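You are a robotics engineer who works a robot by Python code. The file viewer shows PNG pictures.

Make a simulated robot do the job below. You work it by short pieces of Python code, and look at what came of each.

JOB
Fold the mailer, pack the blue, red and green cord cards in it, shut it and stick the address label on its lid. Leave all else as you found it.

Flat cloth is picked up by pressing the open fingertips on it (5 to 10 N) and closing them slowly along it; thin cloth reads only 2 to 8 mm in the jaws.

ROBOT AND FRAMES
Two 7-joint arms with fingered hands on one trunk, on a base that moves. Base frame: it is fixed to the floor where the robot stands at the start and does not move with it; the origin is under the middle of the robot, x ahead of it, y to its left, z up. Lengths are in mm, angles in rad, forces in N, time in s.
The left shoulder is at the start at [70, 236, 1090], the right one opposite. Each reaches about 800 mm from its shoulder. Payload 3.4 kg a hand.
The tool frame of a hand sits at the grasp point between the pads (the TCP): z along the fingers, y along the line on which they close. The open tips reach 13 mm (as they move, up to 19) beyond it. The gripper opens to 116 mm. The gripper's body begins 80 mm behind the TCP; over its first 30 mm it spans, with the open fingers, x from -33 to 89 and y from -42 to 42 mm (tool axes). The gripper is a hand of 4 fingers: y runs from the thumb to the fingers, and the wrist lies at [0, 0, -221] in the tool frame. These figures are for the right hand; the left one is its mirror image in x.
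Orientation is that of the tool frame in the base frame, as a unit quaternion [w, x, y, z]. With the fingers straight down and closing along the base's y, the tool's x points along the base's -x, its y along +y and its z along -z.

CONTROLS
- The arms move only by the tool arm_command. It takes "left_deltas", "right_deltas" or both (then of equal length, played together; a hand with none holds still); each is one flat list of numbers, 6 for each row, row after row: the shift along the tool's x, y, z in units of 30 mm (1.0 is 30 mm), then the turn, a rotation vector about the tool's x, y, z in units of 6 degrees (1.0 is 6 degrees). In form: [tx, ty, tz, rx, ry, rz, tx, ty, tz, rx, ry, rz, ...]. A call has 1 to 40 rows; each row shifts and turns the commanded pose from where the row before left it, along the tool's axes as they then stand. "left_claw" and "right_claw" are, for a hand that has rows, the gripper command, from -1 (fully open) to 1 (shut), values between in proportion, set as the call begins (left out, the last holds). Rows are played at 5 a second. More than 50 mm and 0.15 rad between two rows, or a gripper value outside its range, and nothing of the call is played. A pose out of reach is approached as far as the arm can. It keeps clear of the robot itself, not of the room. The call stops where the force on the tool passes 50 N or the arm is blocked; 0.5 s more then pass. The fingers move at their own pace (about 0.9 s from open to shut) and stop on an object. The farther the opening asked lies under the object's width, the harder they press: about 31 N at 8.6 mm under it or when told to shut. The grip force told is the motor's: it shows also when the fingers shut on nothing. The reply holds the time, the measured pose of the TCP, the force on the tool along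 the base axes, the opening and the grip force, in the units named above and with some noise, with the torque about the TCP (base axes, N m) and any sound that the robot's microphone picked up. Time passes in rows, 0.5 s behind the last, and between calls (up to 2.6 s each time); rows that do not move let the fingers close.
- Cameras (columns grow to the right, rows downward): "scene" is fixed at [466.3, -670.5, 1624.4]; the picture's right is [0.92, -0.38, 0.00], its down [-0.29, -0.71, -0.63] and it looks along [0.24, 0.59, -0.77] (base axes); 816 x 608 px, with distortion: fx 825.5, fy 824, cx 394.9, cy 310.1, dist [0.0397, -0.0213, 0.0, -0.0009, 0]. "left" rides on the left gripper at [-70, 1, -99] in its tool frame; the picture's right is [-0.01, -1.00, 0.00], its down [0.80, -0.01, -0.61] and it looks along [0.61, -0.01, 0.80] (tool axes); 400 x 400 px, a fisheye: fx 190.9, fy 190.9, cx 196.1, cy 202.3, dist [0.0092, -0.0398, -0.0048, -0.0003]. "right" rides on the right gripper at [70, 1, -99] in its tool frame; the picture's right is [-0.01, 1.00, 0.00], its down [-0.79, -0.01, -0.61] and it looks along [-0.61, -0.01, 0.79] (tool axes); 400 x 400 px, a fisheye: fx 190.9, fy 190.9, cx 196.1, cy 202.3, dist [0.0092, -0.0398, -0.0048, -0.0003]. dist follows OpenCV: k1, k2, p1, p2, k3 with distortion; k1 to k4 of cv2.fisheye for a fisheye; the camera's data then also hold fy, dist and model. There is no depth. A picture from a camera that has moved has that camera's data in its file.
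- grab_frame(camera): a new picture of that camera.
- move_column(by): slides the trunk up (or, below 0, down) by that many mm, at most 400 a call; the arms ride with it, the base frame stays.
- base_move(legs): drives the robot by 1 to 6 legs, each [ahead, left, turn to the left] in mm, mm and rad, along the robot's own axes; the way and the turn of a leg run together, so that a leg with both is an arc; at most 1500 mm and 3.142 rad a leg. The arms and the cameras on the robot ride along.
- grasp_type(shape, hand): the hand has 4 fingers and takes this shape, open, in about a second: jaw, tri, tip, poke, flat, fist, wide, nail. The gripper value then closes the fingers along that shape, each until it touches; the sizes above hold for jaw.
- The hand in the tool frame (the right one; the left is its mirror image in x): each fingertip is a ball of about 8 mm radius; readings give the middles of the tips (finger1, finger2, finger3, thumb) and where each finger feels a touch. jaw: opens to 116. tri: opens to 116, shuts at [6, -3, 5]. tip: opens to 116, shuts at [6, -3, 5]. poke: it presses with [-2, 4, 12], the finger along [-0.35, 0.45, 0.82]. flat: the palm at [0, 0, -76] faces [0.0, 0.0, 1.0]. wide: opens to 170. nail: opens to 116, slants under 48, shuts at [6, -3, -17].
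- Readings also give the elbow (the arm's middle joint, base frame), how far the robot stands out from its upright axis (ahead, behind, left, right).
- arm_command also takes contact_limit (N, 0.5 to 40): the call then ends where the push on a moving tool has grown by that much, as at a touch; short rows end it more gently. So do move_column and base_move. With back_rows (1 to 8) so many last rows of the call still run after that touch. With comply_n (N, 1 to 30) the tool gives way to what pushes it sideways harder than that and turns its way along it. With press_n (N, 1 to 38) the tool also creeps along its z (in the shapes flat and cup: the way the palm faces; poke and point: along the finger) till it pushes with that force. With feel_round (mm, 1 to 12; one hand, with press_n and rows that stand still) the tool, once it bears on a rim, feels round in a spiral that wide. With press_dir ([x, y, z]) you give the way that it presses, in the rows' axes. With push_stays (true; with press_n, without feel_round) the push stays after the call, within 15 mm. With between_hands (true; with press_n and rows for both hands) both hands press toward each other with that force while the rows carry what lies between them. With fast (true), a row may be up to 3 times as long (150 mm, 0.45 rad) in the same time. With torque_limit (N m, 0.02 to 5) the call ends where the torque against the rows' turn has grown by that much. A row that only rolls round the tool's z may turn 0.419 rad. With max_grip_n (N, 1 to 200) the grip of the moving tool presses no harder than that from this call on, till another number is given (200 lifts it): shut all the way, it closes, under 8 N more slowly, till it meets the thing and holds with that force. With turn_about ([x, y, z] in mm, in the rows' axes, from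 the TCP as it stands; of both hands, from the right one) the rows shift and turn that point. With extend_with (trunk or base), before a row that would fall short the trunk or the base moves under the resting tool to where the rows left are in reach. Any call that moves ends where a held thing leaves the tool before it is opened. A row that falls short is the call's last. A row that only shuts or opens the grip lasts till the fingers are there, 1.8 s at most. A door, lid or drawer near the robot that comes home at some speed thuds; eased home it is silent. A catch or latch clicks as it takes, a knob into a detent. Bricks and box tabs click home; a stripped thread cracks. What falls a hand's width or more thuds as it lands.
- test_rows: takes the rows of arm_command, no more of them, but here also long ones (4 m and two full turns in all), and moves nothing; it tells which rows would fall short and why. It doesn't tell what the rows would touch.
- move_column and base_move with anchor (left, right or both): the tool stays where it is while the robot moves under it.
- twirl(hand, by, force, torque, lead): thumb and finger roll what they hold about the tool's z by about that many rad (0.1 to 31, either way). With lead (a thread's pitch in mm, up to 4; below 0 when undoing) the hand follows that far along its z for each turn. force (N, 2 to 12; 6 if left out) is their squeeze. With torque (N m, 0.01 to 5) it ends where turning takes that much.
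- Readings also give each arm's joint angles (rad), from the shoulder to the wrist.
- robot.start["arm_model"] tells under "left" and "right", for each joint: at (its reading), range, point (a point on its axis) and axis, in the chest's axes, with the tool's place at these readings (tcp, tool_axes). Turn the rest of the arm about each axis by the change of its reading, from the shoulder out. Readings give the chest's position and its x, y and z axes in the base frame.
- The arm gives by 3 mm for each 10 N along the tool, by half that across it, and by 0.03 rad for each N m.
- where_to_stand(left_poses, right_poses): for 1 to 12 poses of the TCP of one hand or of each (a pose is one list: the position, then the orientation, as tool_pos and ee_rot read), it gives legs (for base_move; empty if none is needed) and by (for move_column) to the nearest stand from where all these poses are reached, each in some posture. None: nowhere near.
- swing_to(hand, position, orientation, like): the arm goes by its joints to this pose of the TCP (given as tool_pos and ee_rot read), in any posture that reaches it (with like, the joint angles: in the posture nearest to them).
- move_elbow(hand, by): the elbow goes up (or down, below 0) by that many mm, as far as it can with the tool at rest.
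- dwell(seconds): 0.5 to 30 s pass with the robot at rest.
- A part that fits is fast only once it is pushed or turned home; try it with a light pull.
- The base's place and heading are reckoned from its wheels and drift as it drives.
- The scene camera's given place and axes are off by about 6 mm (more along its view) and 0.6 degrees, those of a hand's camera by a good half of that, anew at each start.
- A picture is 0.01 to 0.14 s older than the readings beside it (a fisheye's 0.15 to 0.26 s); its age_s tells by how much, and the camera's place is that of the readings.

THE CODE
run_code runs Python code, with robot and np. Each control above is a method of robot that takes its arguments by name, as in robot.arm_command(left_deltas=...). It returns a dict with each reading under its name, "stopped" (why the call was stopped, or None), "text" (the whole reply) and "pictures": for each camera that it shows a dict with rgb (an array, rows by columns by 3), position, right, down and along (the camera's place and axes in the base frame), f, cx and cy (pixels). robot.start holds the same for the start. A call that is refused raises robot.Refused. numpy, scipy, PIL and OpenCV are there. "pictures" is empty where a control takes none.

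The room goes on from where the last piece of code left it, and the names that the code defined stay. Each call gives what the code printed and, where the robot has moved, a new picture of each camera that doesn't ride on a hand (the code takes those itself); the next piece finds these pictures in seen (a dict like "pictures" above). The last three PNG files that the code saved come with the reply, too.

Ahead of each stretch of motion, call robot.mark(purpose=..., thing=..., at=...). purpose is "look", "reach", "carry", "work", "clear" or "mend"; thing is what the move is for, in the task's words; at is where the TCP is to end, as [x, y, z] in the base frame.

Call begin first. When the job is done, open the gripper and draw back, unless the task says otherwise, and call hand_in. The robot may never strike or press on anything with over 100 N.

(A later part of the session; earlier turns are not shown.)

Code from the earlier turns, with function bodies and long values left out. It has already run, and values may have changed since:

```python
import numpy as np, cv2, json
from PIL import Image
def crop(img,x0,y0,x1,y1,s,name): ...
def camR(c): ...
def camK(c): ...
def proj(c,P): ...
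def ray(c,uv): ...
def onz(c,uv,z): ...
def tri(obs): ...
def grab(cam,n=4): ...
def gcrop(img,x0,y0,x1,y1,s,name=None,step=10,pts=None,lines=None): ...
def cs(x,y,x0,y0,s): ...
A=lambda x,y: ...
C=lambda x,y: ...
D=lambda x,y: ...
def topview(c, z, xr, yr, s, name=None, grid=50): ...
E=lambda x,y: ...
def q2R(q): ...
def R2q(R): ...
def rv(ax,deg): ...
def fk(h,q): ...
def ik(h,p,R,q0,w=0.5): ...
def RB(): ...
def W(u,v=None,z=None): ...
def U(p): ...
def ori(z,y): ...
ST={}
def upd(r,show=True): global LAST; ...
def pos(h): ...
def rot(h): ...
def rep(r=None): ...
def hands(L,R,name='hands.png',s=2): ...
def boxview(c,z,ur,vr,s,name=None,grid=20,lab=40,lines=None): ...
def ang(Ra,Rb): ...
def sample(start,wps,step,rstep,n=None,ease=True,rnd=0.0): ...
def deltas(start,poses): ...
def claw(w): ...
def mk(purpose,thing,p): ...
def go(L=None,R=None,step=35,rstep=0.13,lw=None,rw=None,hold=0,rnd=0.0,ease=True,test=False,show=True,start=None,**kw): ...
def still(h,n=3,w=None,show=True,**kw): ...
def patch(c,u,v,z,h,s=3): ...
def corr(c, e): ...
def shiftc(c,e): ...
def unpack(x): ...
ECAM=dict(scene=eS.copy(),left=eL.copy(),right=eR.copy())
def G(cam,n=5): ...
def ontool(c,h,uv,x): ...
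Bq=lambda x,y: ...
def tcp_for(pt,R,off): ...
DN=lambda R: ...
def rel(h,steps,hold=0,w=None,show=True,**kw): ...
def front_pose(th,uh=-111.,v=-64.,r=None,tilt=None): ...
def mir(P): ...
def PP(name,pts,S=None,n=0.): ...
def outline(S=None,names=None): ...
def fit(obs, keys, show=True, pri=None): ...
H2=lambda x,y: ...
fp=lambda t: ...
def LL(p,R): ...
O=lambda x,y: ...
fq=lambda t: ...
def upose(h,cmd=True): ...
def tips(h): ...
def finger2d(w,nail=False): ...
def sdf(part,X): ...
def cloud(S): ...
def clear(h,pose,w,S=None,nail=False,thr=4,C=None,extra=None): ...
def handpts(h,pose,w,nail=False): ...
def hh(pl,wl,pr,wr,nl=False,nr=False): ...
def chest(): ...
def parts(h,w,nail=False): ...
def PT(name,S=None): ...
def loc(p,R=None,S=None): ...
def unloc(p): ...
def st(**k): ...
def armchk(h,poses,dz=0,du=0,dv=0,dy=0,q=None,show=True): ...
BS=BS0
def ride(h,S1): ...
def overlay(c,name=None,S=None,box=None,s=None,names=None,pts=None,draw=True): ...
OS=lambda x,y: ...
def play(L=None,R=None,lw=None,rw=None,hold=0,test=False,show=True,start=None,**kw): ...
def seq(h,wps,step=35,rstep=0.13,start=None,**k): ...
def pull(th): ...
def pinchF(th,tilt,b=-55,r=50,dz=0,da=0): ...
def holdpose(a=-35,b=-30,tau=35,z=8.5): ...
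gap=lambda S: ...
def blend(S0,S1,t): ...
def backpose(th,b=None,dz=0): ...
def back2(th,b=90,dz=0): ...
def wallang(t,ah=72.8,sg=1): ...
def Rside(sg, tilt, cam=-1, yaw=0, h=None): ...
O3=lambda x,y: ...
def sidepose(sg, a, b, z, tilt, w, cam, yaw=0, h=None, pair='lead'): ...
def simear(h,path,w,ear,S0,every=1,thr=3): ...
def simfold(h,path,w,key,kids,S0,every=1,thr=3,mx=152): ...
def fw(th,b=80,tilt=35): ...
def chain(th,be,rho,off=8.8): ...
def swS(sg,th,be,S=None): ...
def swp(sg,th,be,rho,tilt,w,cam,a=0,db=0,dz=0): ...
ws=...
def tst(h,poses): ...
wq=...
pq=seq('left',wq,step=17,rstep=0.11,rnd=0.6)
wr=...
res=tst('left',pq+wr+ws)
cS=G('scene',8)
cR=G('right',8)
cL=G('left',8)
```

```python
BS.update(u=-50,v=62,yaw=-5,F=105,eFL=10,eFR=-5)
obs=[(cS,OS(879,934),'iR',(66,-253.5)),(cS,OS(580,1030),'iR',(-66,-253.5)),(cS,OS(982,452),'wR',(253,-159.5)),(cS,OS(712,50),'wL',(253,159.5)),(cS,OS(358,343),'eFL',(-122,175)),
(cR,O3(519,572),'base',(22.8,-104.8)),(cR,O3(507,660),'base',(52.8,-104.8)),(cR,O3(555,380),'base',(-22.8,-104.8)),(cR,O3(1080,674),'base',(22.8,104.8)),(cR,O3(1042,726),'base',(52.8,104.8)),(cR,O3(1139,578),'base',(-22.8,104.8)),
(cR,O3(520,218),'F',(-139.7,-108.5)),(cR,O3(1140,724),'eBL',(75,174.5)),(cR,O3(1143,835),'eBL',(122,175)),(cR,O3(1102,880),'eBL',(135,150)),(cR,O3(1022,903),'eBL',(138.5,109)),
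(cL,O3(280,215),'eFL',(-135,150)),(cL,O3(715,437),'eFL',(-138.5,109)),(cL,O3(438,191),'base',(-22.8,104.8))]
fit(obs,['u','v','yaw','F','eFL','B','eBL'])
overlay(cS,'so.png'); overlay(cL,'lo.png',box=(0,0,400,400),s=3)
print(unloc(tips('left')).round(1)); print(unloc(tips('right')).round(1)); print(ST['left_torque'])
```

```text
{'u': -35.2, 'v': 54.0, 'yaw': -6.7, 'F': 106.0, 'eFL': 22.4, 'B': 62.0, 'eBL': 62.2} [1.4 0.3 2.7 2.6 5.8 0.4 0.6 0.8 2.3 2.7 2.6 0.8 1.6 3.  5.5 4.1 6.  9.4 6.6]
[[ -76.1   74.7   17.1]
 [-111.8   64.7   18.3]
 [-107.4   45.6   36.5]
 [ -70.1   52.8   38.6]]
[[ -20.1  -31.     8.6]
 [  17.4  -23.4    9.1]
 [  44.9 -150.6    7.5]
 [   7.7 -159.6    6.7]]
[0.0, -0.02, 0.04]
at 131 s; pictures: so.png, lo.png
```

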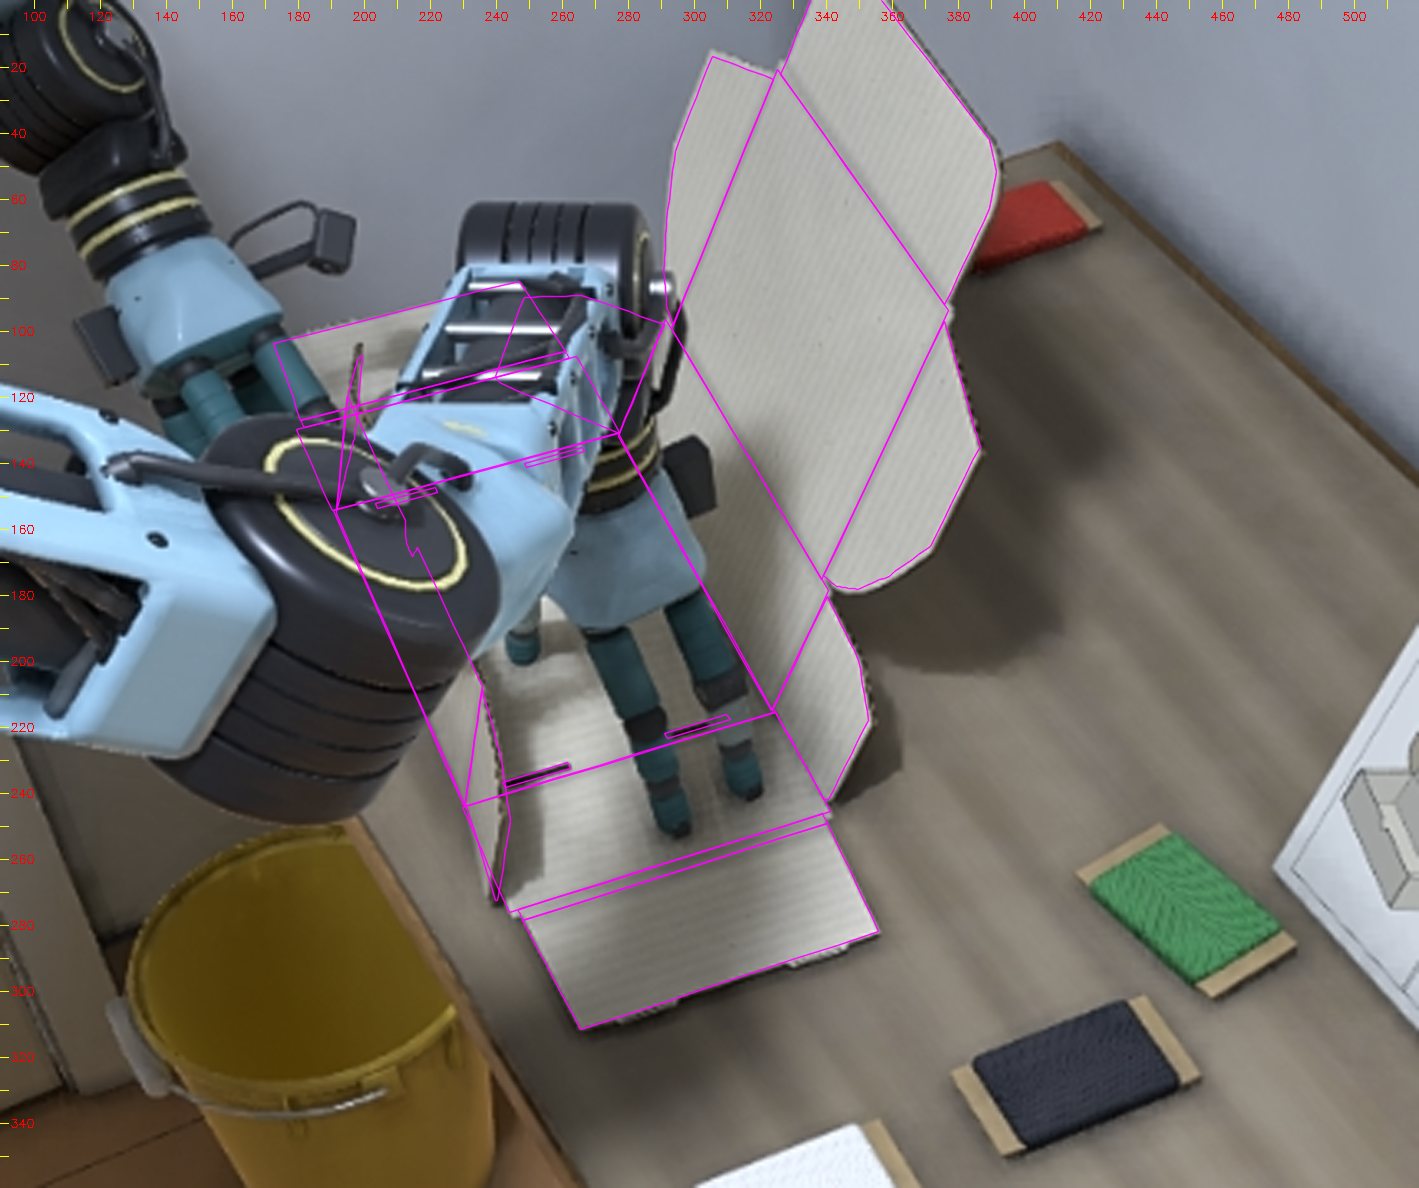

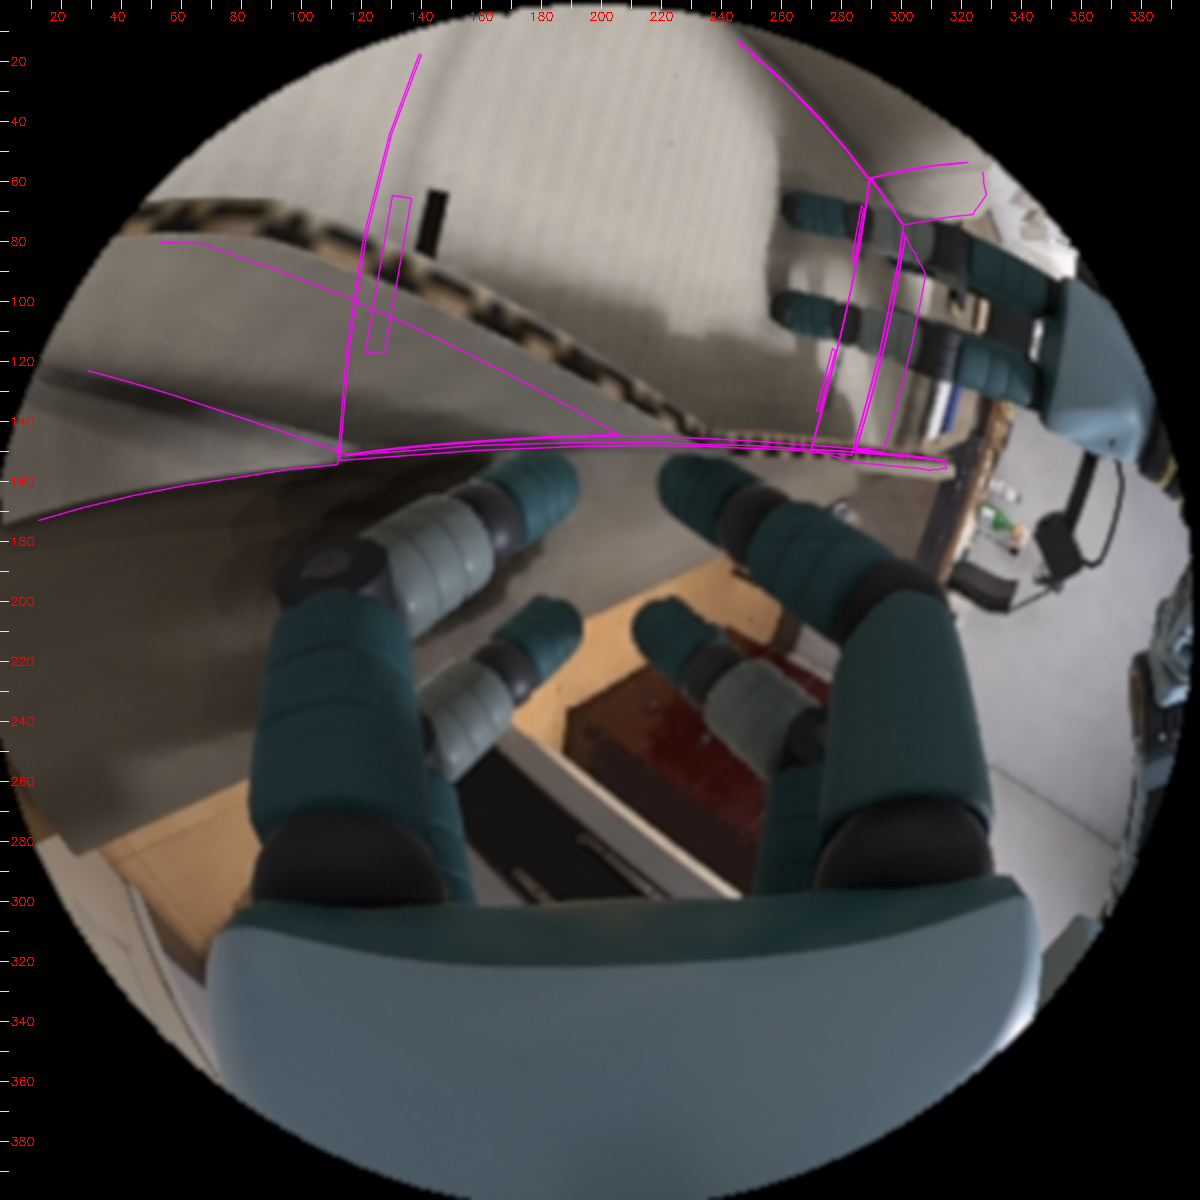

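```python
BS.update(eBL=66)
def trl(a,b,z,t=45,w=80,sg=1,cam=1): return sidepose(sg,a,sg*b,z,t,w,cam,pair='trail')
p0,R0=upose('left',False); Q0=rv((0,0,1),BS['yaw'])
wb=[loc(unloc(p0)+np.array([-38,12,4]),rv((0,0,1),-5)@Q0.T@R0),sidepose(1,-138,118,46,45,8,1,yaw=4)]
wc=[trl(-122,166,16)]
wq=[trl(*x) for x in ((-100,166,16),(-72,160,22),(-50,146,27),(-35,130,30),(-27,112,31),(-26,92,30),(-31,70,27))]
pb_=seq('left',wb,step=25,rstep=0.1,start=(p0,R0)); pc=seq('left',wc,step=22,start=wb[-1]); pq=seq('left',wq,step=15,rnd=0.6,start=wc[-1])
S=st(F=70,eFL=8)
for i,P in enumerate(pb_): print(i,unloc(P[0]).round(),clear('left',P,8,S,thr=4)[:2])
for i,P in enumerate(pc): print(i,unloc(P[0]).round(),clear('left',P,min(80,8+26*(i+1)),S,thr=4)[:2])
for F in (62,78): simfold('left',pq,80,'eFL',['eFL'],st(F=F,eFL=8))
print([hh(P,80,upose('right',False),116) for P in pq[-2:]])
wr=[trl(-22,110,38),trl(-12,190,45),trl(-5,330,0,43,116),sidepose(1,0,272,20,42,116,1),sidepose(1,0,268,-19,43,116,1)]
ws=[sidepose(1,0,247,-18,43,116,1),swp(1,15,3,55,43,116,1,dz=-4),swp(1,35,4,55,43,116,1),swp(1,60,5,55,42,116,1),swp(1,90,6,55,38,70,1),swp(1,90,45,55,30,58,1),swp(1,90,90,55,20,58,1),swp(1,90,135,48,8,42,1),swp(1,90,180,36,0,8,1)]
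print(tst('left',wb+wc+wq+wr+ws)); armchk('left',wb+wc+wq[-1:]+wr[2:]+ws[:2]+ws[-1:])
```

```text
0 [-104.   67.   32.] [(-5.2, 'F', 'thd'), (-2.8, 'F', 'f1d')]
1 [-126.   74.   34.] [(0.3, 'F', 'thm'), (2.6, 'F', 'thd')]
2 [-133.   95.   37.] []
3 [-137.  118.   40.] []
4 [-139.  130.   41.] []
0 [-122.  136.   53.] [(1.6, 'F', 'thd'), (1.6, 'eFL', 'thd')]
0 [-115.  136.   53.] eFL 8 None []
1 [-100.  135.   54.] eFL 12 ('eFL', 'f1d') []
2 [-86. 133.  57.] eFL 24 ('eFL', 'f1d') []
3 [-72. 129.  60.] eFL 38 ('eFL', 'f1d') []
4 [-59. 122.  62.] eFL 52 ('eFL', 'f1d') []
5 [-48. 113.  65.] eFL 66 ('eFL', 'f1d') []
6 [-38. 102.  67.] eFL 78 ('eFL', 'f1d') []
7 [-31.  90.  68.] eFL 86 ('eFL', 'f1d') []
8 [-27.  76.  68.] eFL 108 ('eFL', 'f2d') []
9 [-27.  61.  67.] eFL 128 ('eFL', 'f2d') []
10 [-29.  47.  65.] eFL 144 ('eFL', 'f2d') []
11 [-31.  40.  64.] eFL 150 ('eFL', 'f2d') []
0 [-115.  136.   53.] eFL 8 None []
1 [-100.  135.   54.] eFL 8 None []
2 [-86. 133.  57.] eFL 20 ('eFL', 'f1d') []
3 [-72. 129.  60.] eFL 36 ('eFL', 'f1d') []
4 [-59. 122.  62.] eFL 50 ('eFL', 'f1d') []
5 [-48. 113.  65.] eFL 64 ('eFL', 'f1d') []
6 [-38. 102.  67.] eFL 76 ('eFL', 'f1d') []
7 [-31.  90.  68.] eFL 88 ('eFL', 'f1d') []
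8 [-27.  76.  68.] eFL 110 ('eFL', 'f2d') []
9 [-27.  61.  67.] eFL 132 ('eFL', 'f2d') []
10 [-29.  47.  65.] eFL 150 ('eFL', 'f2d') []
11 [-31.  40.  64.] eFL 152 ('eFL', 'f2d') []
[(50.3, 'f1p'), (43.7, 'f1p')]
left hand would fall short: row 15, 16 (row 15: the arm is stretched; short by 39.0 mm and 0.017 rad; another posture of the arm reaches the last pose; with extend_with the robot looks for a place from which the rows are in reach)
  e 0.0 [ 0.33  1.49 -1.52  2.05 -0.36  0.19 -2.31] elb [-228.  460.  443.] wr [-164.  301.  191.]
  e 0.0 [ 0.33  1.59 -1.52  1.97 -0.34  0.41 -2.42] elb [-236.  466.  469.] wr [-151.  356.  198.]
  e 0.0 [ 0.37  1.6  -1.47  1.95 -0.51  0.51 -2.25] elb [-235.  466.  472.] wr [-122.  358.  210.]
  e 0.0 [ 0.7   1.31 -1.52  1.89 -1.02  0.52 -1.55] elb [-187.  436.  417.] wr [-43. 252. 221.]
  e 0.0 [ 0.58  1.38 -1.41  1.16 -0.53  1.11 -2.28] elb [-201.  446.  426.] wr [ 11. 488. 211.]
  e 0.0 [ 0.56  0.95 -1.4   0.39 -0.51  1.38 -2.52] elb [-163.  377.  339.] wr [ 20. 523. 144.]
  e 15.4 [ 0.53  0.81 -1.42  0.2  -0.46  1.36 -2.59] elb [-161.  348.  313.] wr [  7. 508. 116.]
  e 6.8 [ 0.54  0.78 -1.44  0.2  -0.45  1.36 -2.58] elb [-159.  342.  310.] wr [ 11. 495. 109.]
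  e 0.0 [ 0.56  1.1  -1.45  0.75 -0.46  1.19 -2.43] elb [-176.  406.  366.] wr [ 16. 492. 145.]
  e 0.0 [ 0.67  1.11 -1.31  1.94 -2.15  1.21 -0.55] elb [-160.  404.  380.] wr [-23. 160. 259.]
at 131 s; pictures: scene
```

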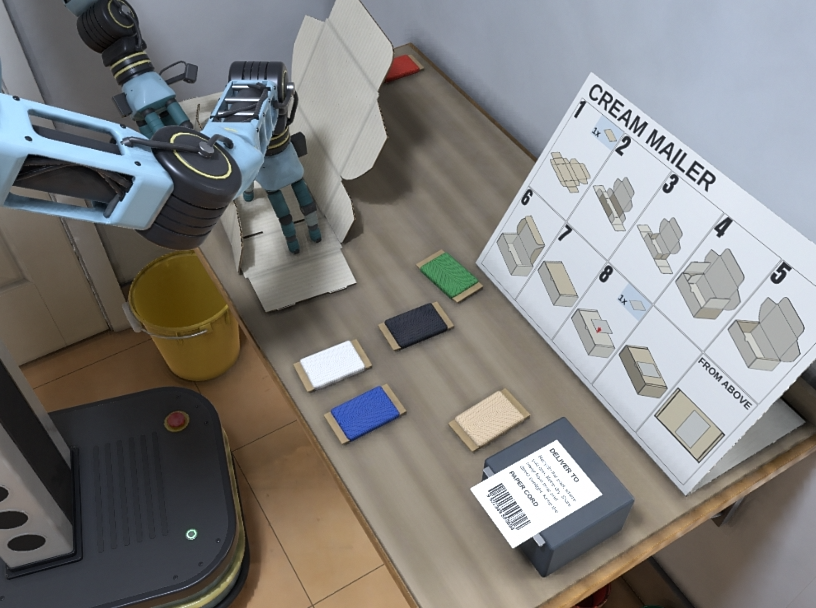

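```python
wb=[loc(unloc(p0)+np.array([-40,12,8]),rv((0,0,1),-5)@Q0.T@R0),loc((-140,128,56),Rside(1,45,1))]
mk('mend','mailer front left ear',wb[-1][0])
play(L=seq('left',wb,step=27,rstep=0.1,rnd=0.4))
cS=G('scene'); cR=G('right'); cL=G('left'); BS.update(F=70,eFL=10)
overlay(cS,'so.png'); overlay(cR,'ro.png',box=(0,0,400,400),s=3); overlay(cL,'lo.png',box=(0,0,400,400),s=3)
```

```text
t 132.8 stopped: None
  left U [-154.8  200.5   55.9] z [-0.07 -0.7  -0.71] y [ 0.08  0.7  -0.7 ] F [ 0.8 -0.8  0.3] w 8.1 g 0.1 elb [-236.  464.  482.]
  right U [-34.  -37.9  10.6] z [ 0.01 -0.   -1.  ] y [-0.1  1.  -0. ] F [ 2.9 -1.5 20.1] w 114.8 g 0.2 elb [-211. -272.  324.]
  | right_still pressing with: 20
  | right_touch: [[19.1, 65.7, 9.1], [-19.3, 66.6, 11.0], [-19.2, -66.4, 11.0], [18.0, -65.7, 10.1]]
  | left joints allow a turn about the tool's z of: [0.698, -5.411]
at 133 s; pictures: scene, so.png, ro.png, lo.png
```

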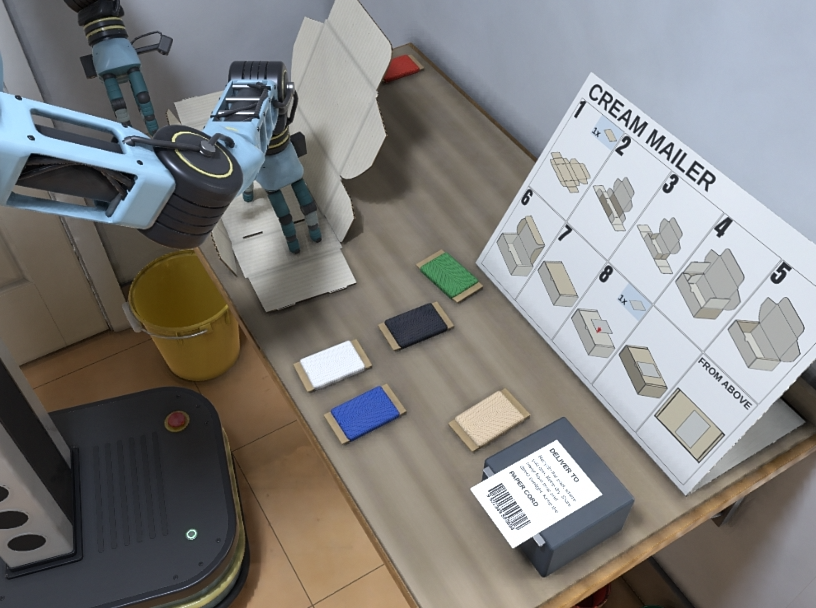

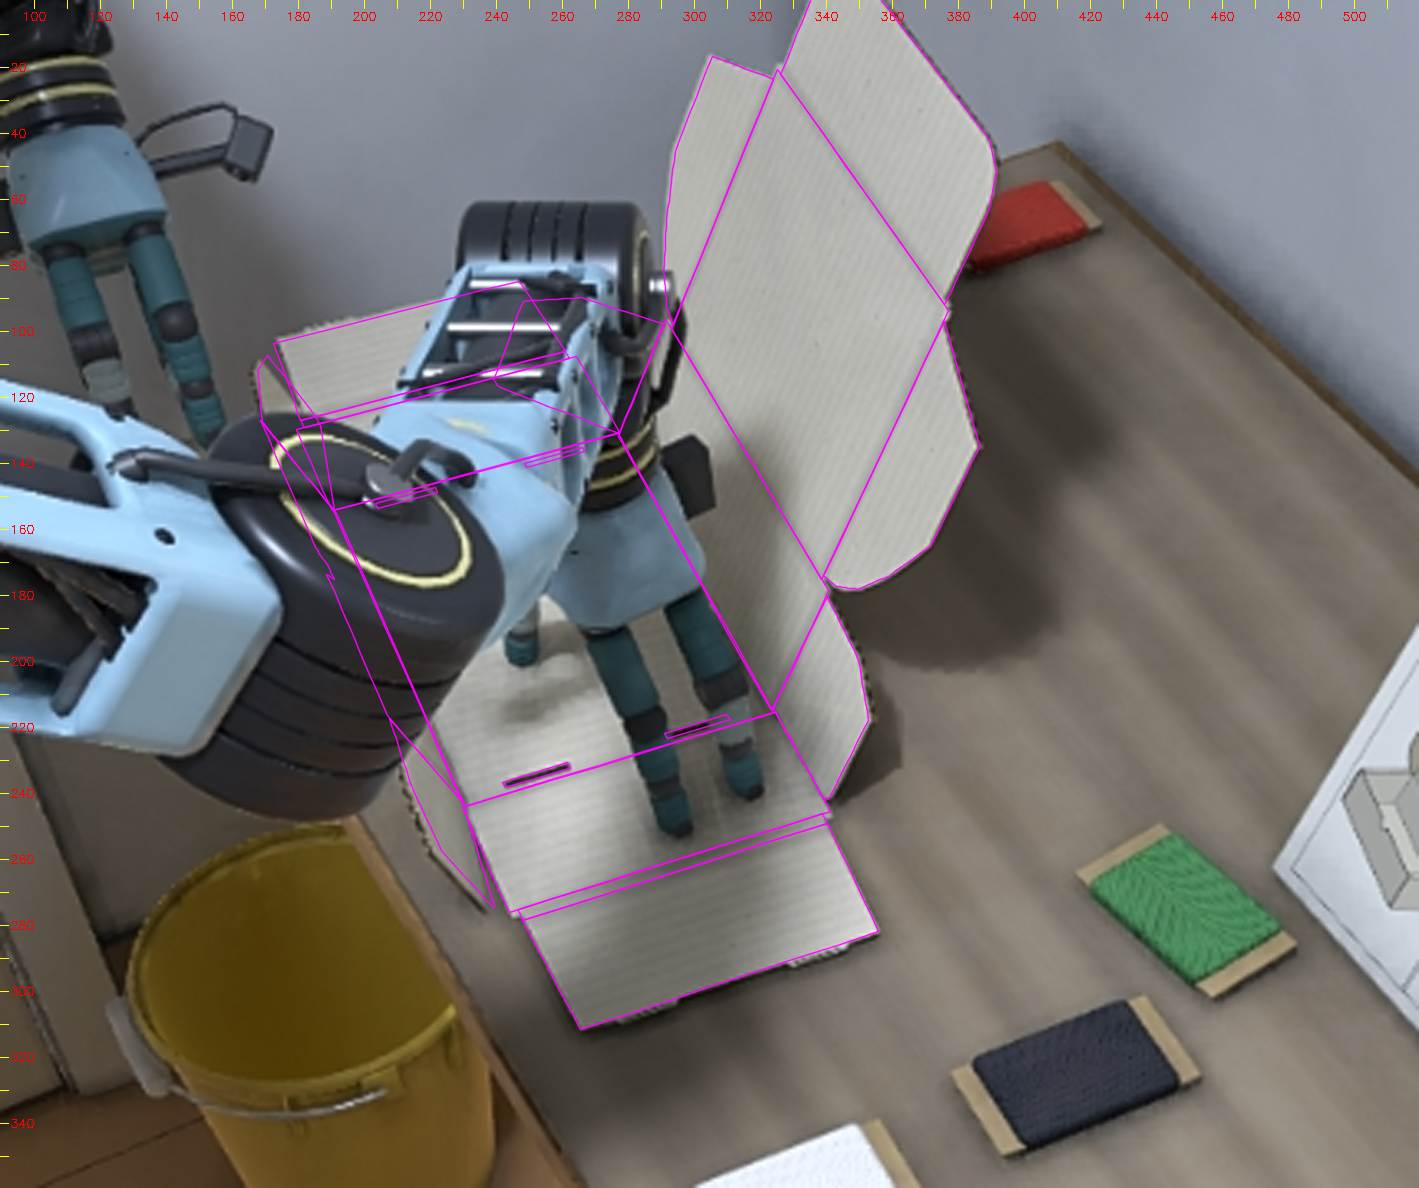

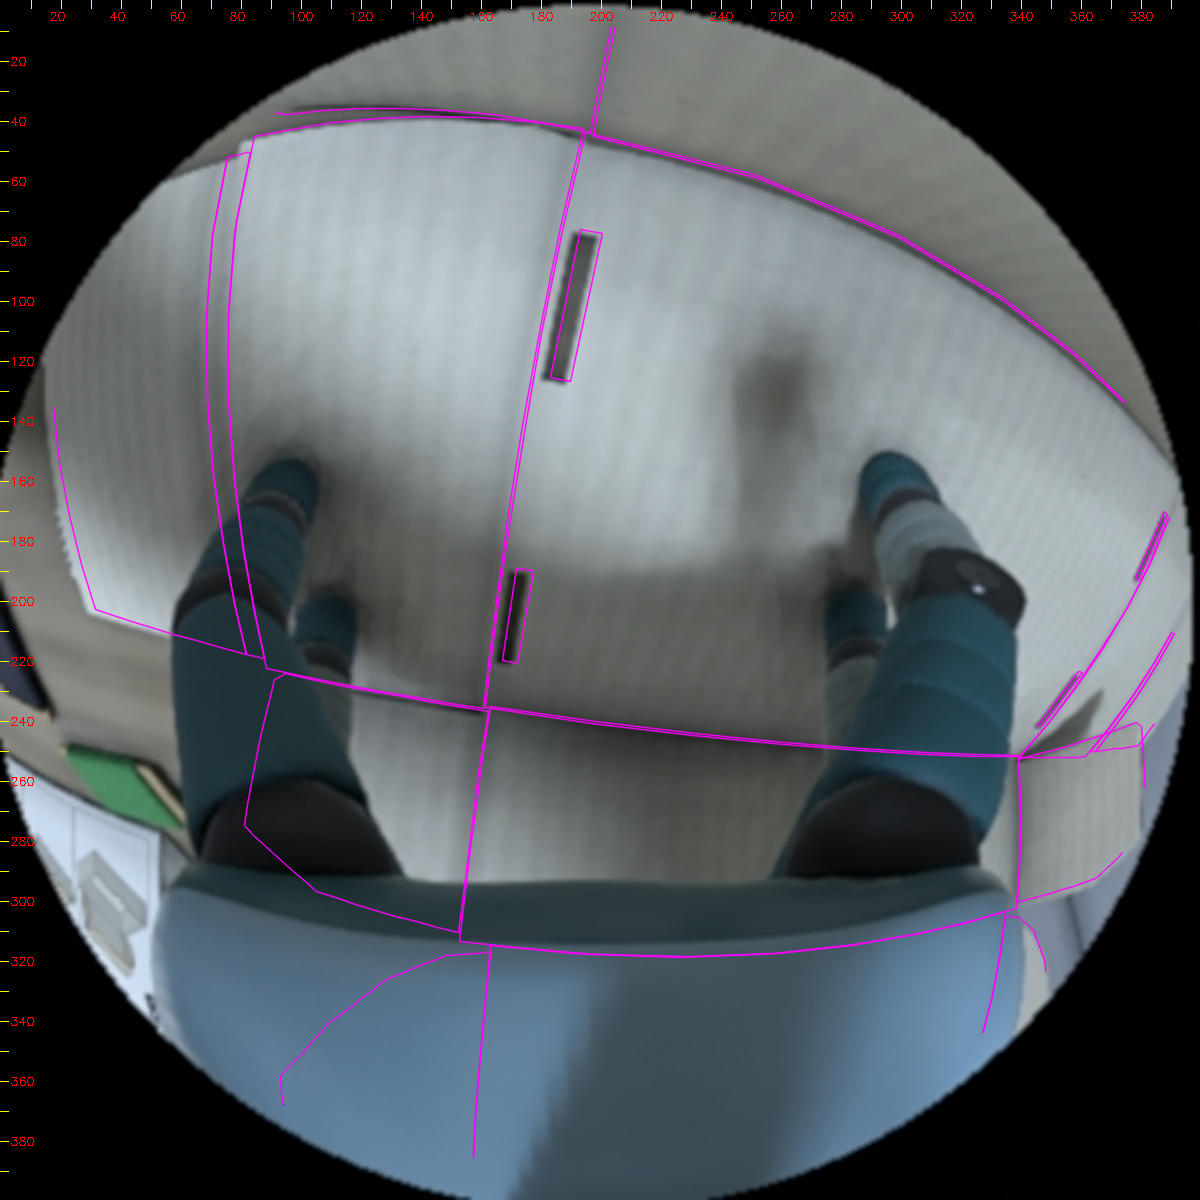

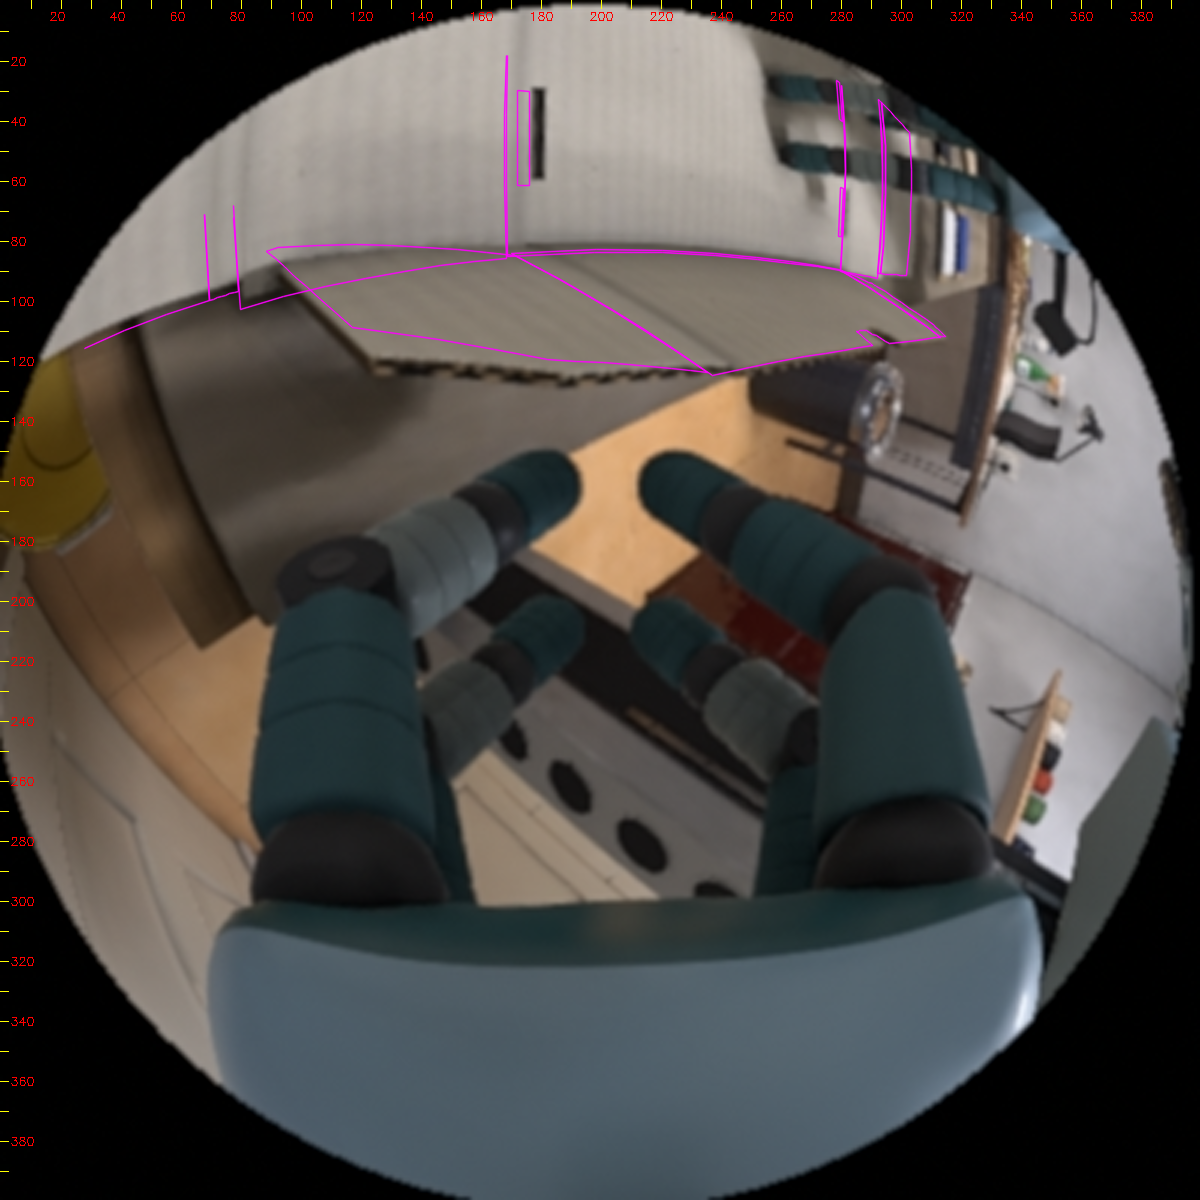

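```python
print(ECAM)
def circ(c,P,r=8):
    d=P-c['position']; d/=np.linalg.norm(d); e1=np.cross(d,[0,0,1.]); e1/=np.linalg.norm(e1); e2=np.cross(d,e1)
    return proj(c,np.array([P+r*(np.cos(t)*e1+np.sin(t)*e2) for t in np.linspace(0,2*np.pi,25)]))
TL=W(tips('left')); TR=W(tips('right'))
a=gcrop(cL['rgb'],150,0,330,230,5,lines=[circ(cL,P) for P in np.vstack([TL,TR])])
b=gcrop(cS['rgb'],120,100,330,270,5,lines=[circ(cS,P) for P in np.vstack([TL,TR])])
Image.fromarray(a).save('a.png'); Image.fromarray(b).save('b.png')
```

```text
{'scene': array([-0.5387709 , -3.91882922,  1.53989128, -0.00578516,  0.00397349, -0.01062409]), 'left': array([-2.86340218,  0.69388008,  2.08840235,  0.00557557,  0.00514278, -0.00454363]), 'right': array([ 1.10726979,  3.51846665,  2.25592327, -0.0006818 ,  0.0037922 , -0.0024146 ])}
at 133 s; pictures: a.png, b.png
```

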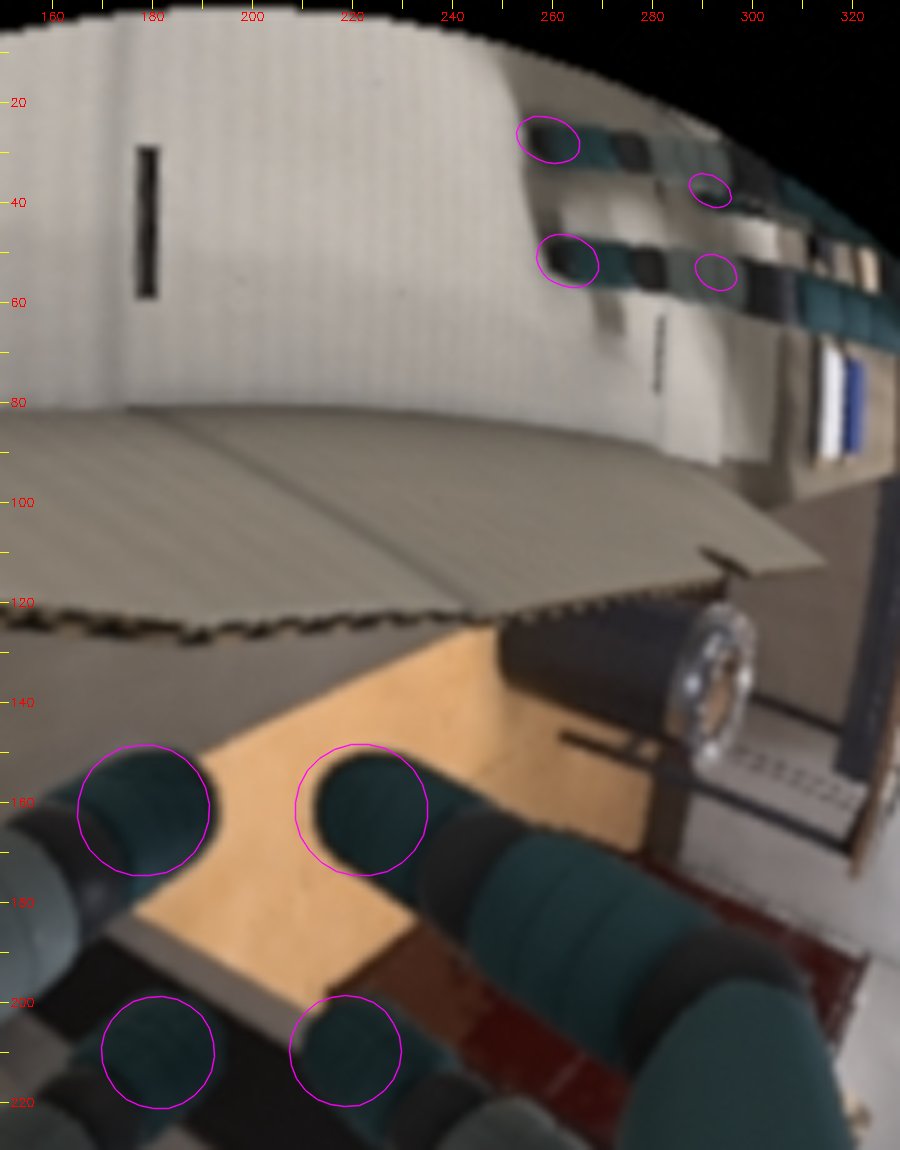

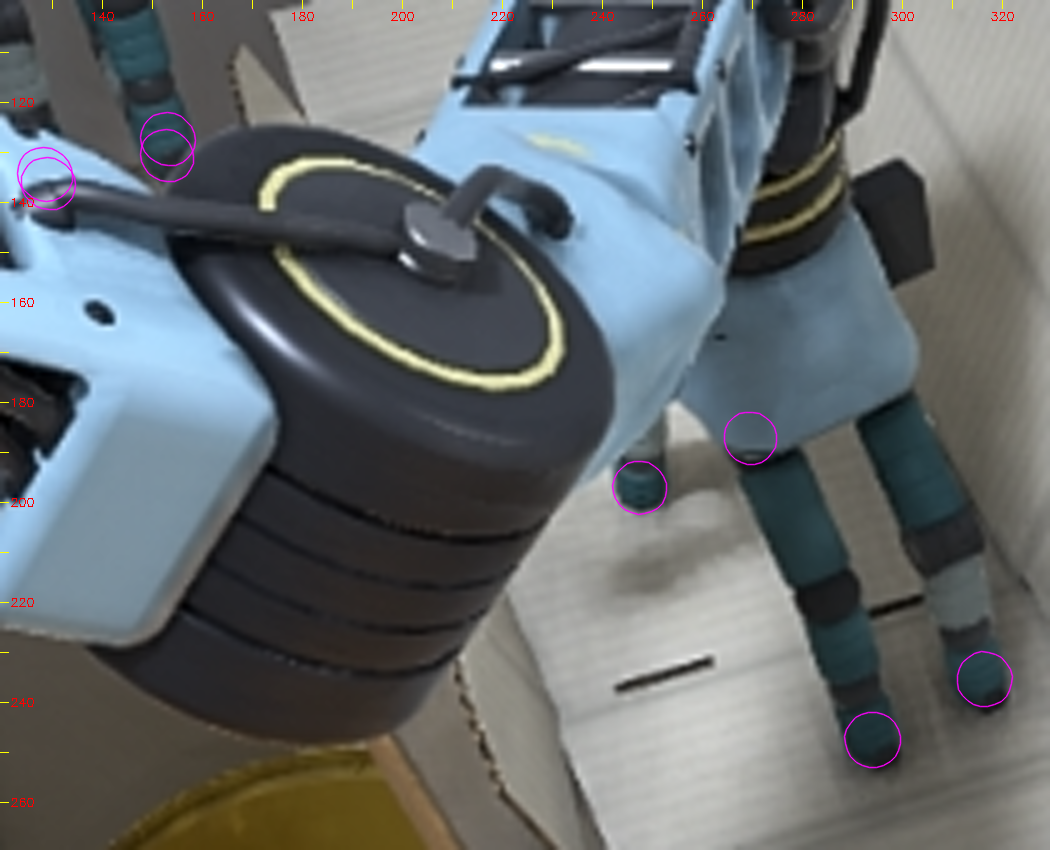

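```python
ECAM['left'][0]-=1.8; ECAM['left'][1]-=0.5
BS.update(F=67,eFL=3,v=53.0,eBL=65)
wq=[trl(*x) for x in ((-137,164,17),(-131,163,15),(-118,163,14),(-104,163,14),(-90,162,15),(-77,159,18),(-65,154,22),(-55,147,25),(-47,140,27))]
simfold('left',wq,80,'eFL',['eFL'],st(F=67,eFL=3))
print(tst('left',wq))
mk('work','mailer front left ear',wq[-1][0]); play(L=wq,lw=80)
cL=G('left'); cS=G('scene'); S=st(eFL=72,F=70); overlay(cL,'lo.png',S=S,box=(0,0,400,400),s=3)
```

```text
0 [-137.  134.   54.] eFL 3 None []
1 [-131.  133.   52.] eFL 3 None []
2 [-118.  133.   51.] eFL 3 None []
3 [-104.  133.   51.] eFL 7 ('eFL', 'f1m') []
4 [-90. 132.  52.] eFL 19 ('eFL', 'f1d') []
5 [-77. 129.  55.] eFL 33 ('eFL', 'f1d') []
6 [-65. 124.  59.] eFL 47 ('eFL', 'f1d') []
7 [-55. 117.  62.] eFL 59 ('eFL', 'f1d') []
8 [-47. 110.  64.] eFL 67 ('eFL', 'f1d') []
every row is in reach
t 135.3 stopped: None
  left U [-71.3 165.3  63. ] z [-0.09 -0.7  -0.71] y [ 0.08  0.71 -0.7 ] F [-1.1  0.9  0.1] w 79.6 g 0.0 elb [-213.  452.  444.]
  right U [-34.  -38.   10.5] z [ 0.01 -0.   -1.  ] y [-0.1   0.99 -0.  ] F [ 2.4 -1.  20. ] w 115.4 g 0.0 elb [-211. -272.  324.]
  | left_touch: [[-21.4, 44.5, 9.3], -, -, -]
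  | right_still pressing with: 20
  | right_touch: [[18.9, 65.8, 9.3], [-19.1, 66.8, 9.9], [-18.7, -65.8, 10.9], [20.0, -65.9, 9.8]]
  | left joints allow a turn about the tool's z of: [1.047, -4.887]
at 135 s; pictures: scene, lo.png
```

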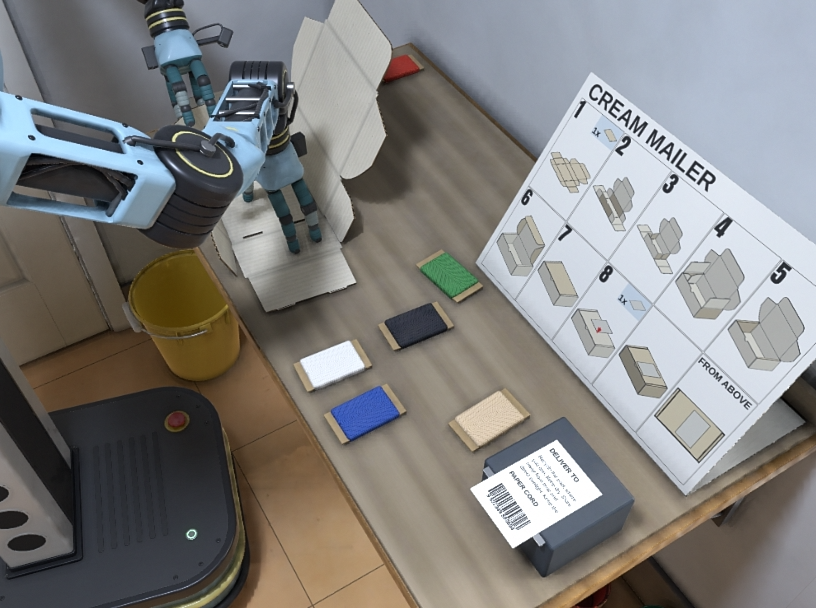

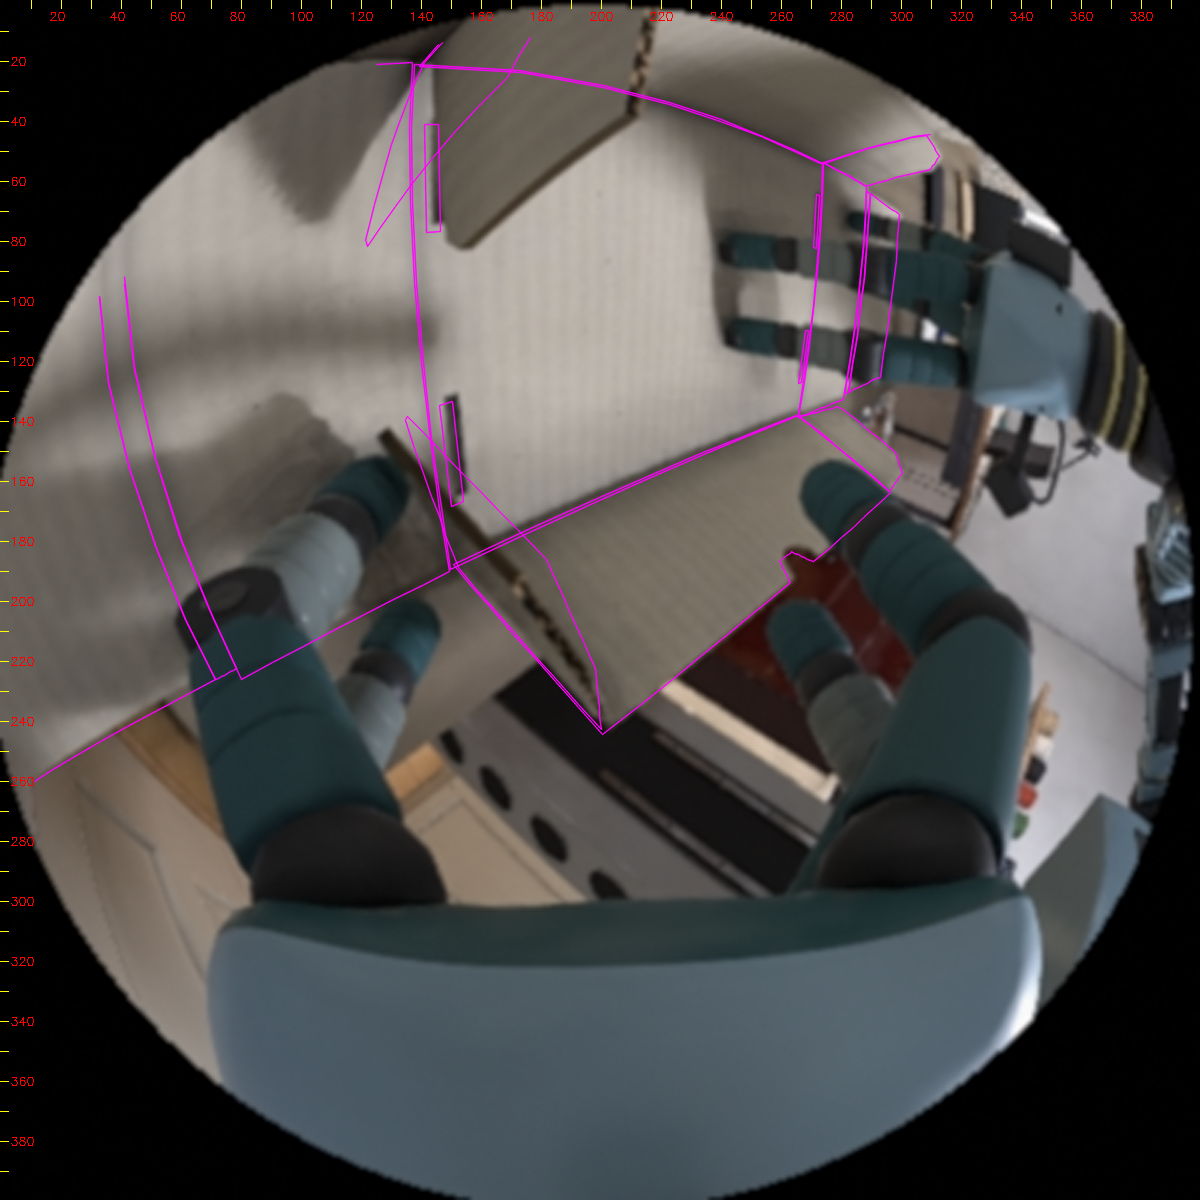

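```python
BS.update(eFL=65,eBL=80)
fit([(cL,O3(632,115),'eBL',(122,175)),(cL,O3(463,247),'eBL',(76,174.5)),(cL,O3(387,432),'eFL',(-75.5,174.5)),(cL,O3(520,585),'eFL',(-135,150)),(cL,O3(603,733),'F',(-139.7,108.5))],['eBL','eFL','F','B'])
wq=[trl(*x) for x in ((-38,131,29),(-31,120,30),(-28,107,30),(-27,94,29),(-28,81,28),(-30,70,27))]
simfold('left',wq,80,'eFL',['eFL'],BS)
mk('work','mailer front left ear',wq[-1][0]); play(L=wq)
cL=G('left'); cS=G('scene'); S=st(eFL=143,F=66); overlay(cL,'lo.png',S=S,box=(0,0,400,400),s=3)
```

```text
{'eBL': 81.2, 'eFL': 67.7, 'F': 72.7, 'B': 61.1} [ 0.5  1.4  3.3 18.8  1.3]
0 [-38. 101.  66.] eFL 77.66189543909282 ('eFL', 'f1d') []
1 [-31.  90.  67.] eFL 89.66189543909282 ('eFL', 'f1d') []
2 [-28.  77.  67.] eFL 109.66189543909282 ('eFL', 'f2d') []
3 [-27.  64.  66.] eFL 127.66189543909282 ('eFL', 'f2d') []
4 [-28.  51.  65.] eFL 141.6618954390928 ('eFL', 'f2d') []
5 [-30.  40.  64.] eFL 153.6618954390928 ('eFL', 'f2d') []
t 137.1 stopped: None
  left U [-57.7  98.5  63.3] z [-0.08 -0.7  -0.71] y [ 0.09  0.7  -0.71] F [-0.   0.7 -0.7] w 79.0 g 0.1 elb [-195.  437.  414.]
  right U [-34.  -38.1  10.6] z [ 0.  0. -1.] y [-0.11  0.99  0.  ] F [ 3.5 -2.  19.5] w 114.8 g 0.0 elb [-211. -272.  324.]
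  | left_touch: [-, [24.0, 52.1, 11.1], -, -]
  | right_still pressing with: 20
  | right_touch: [[19.1, 65.8, 9.9], [-18.9, 66.2, 10.8], [-18.9, -65.4, 11.6], [18.7, -66.4, 10.4]]
  | left joints allow a turn about the tool's z of: [1.396, -5.061]
at 137 s; pictures: scene, lo.png
```

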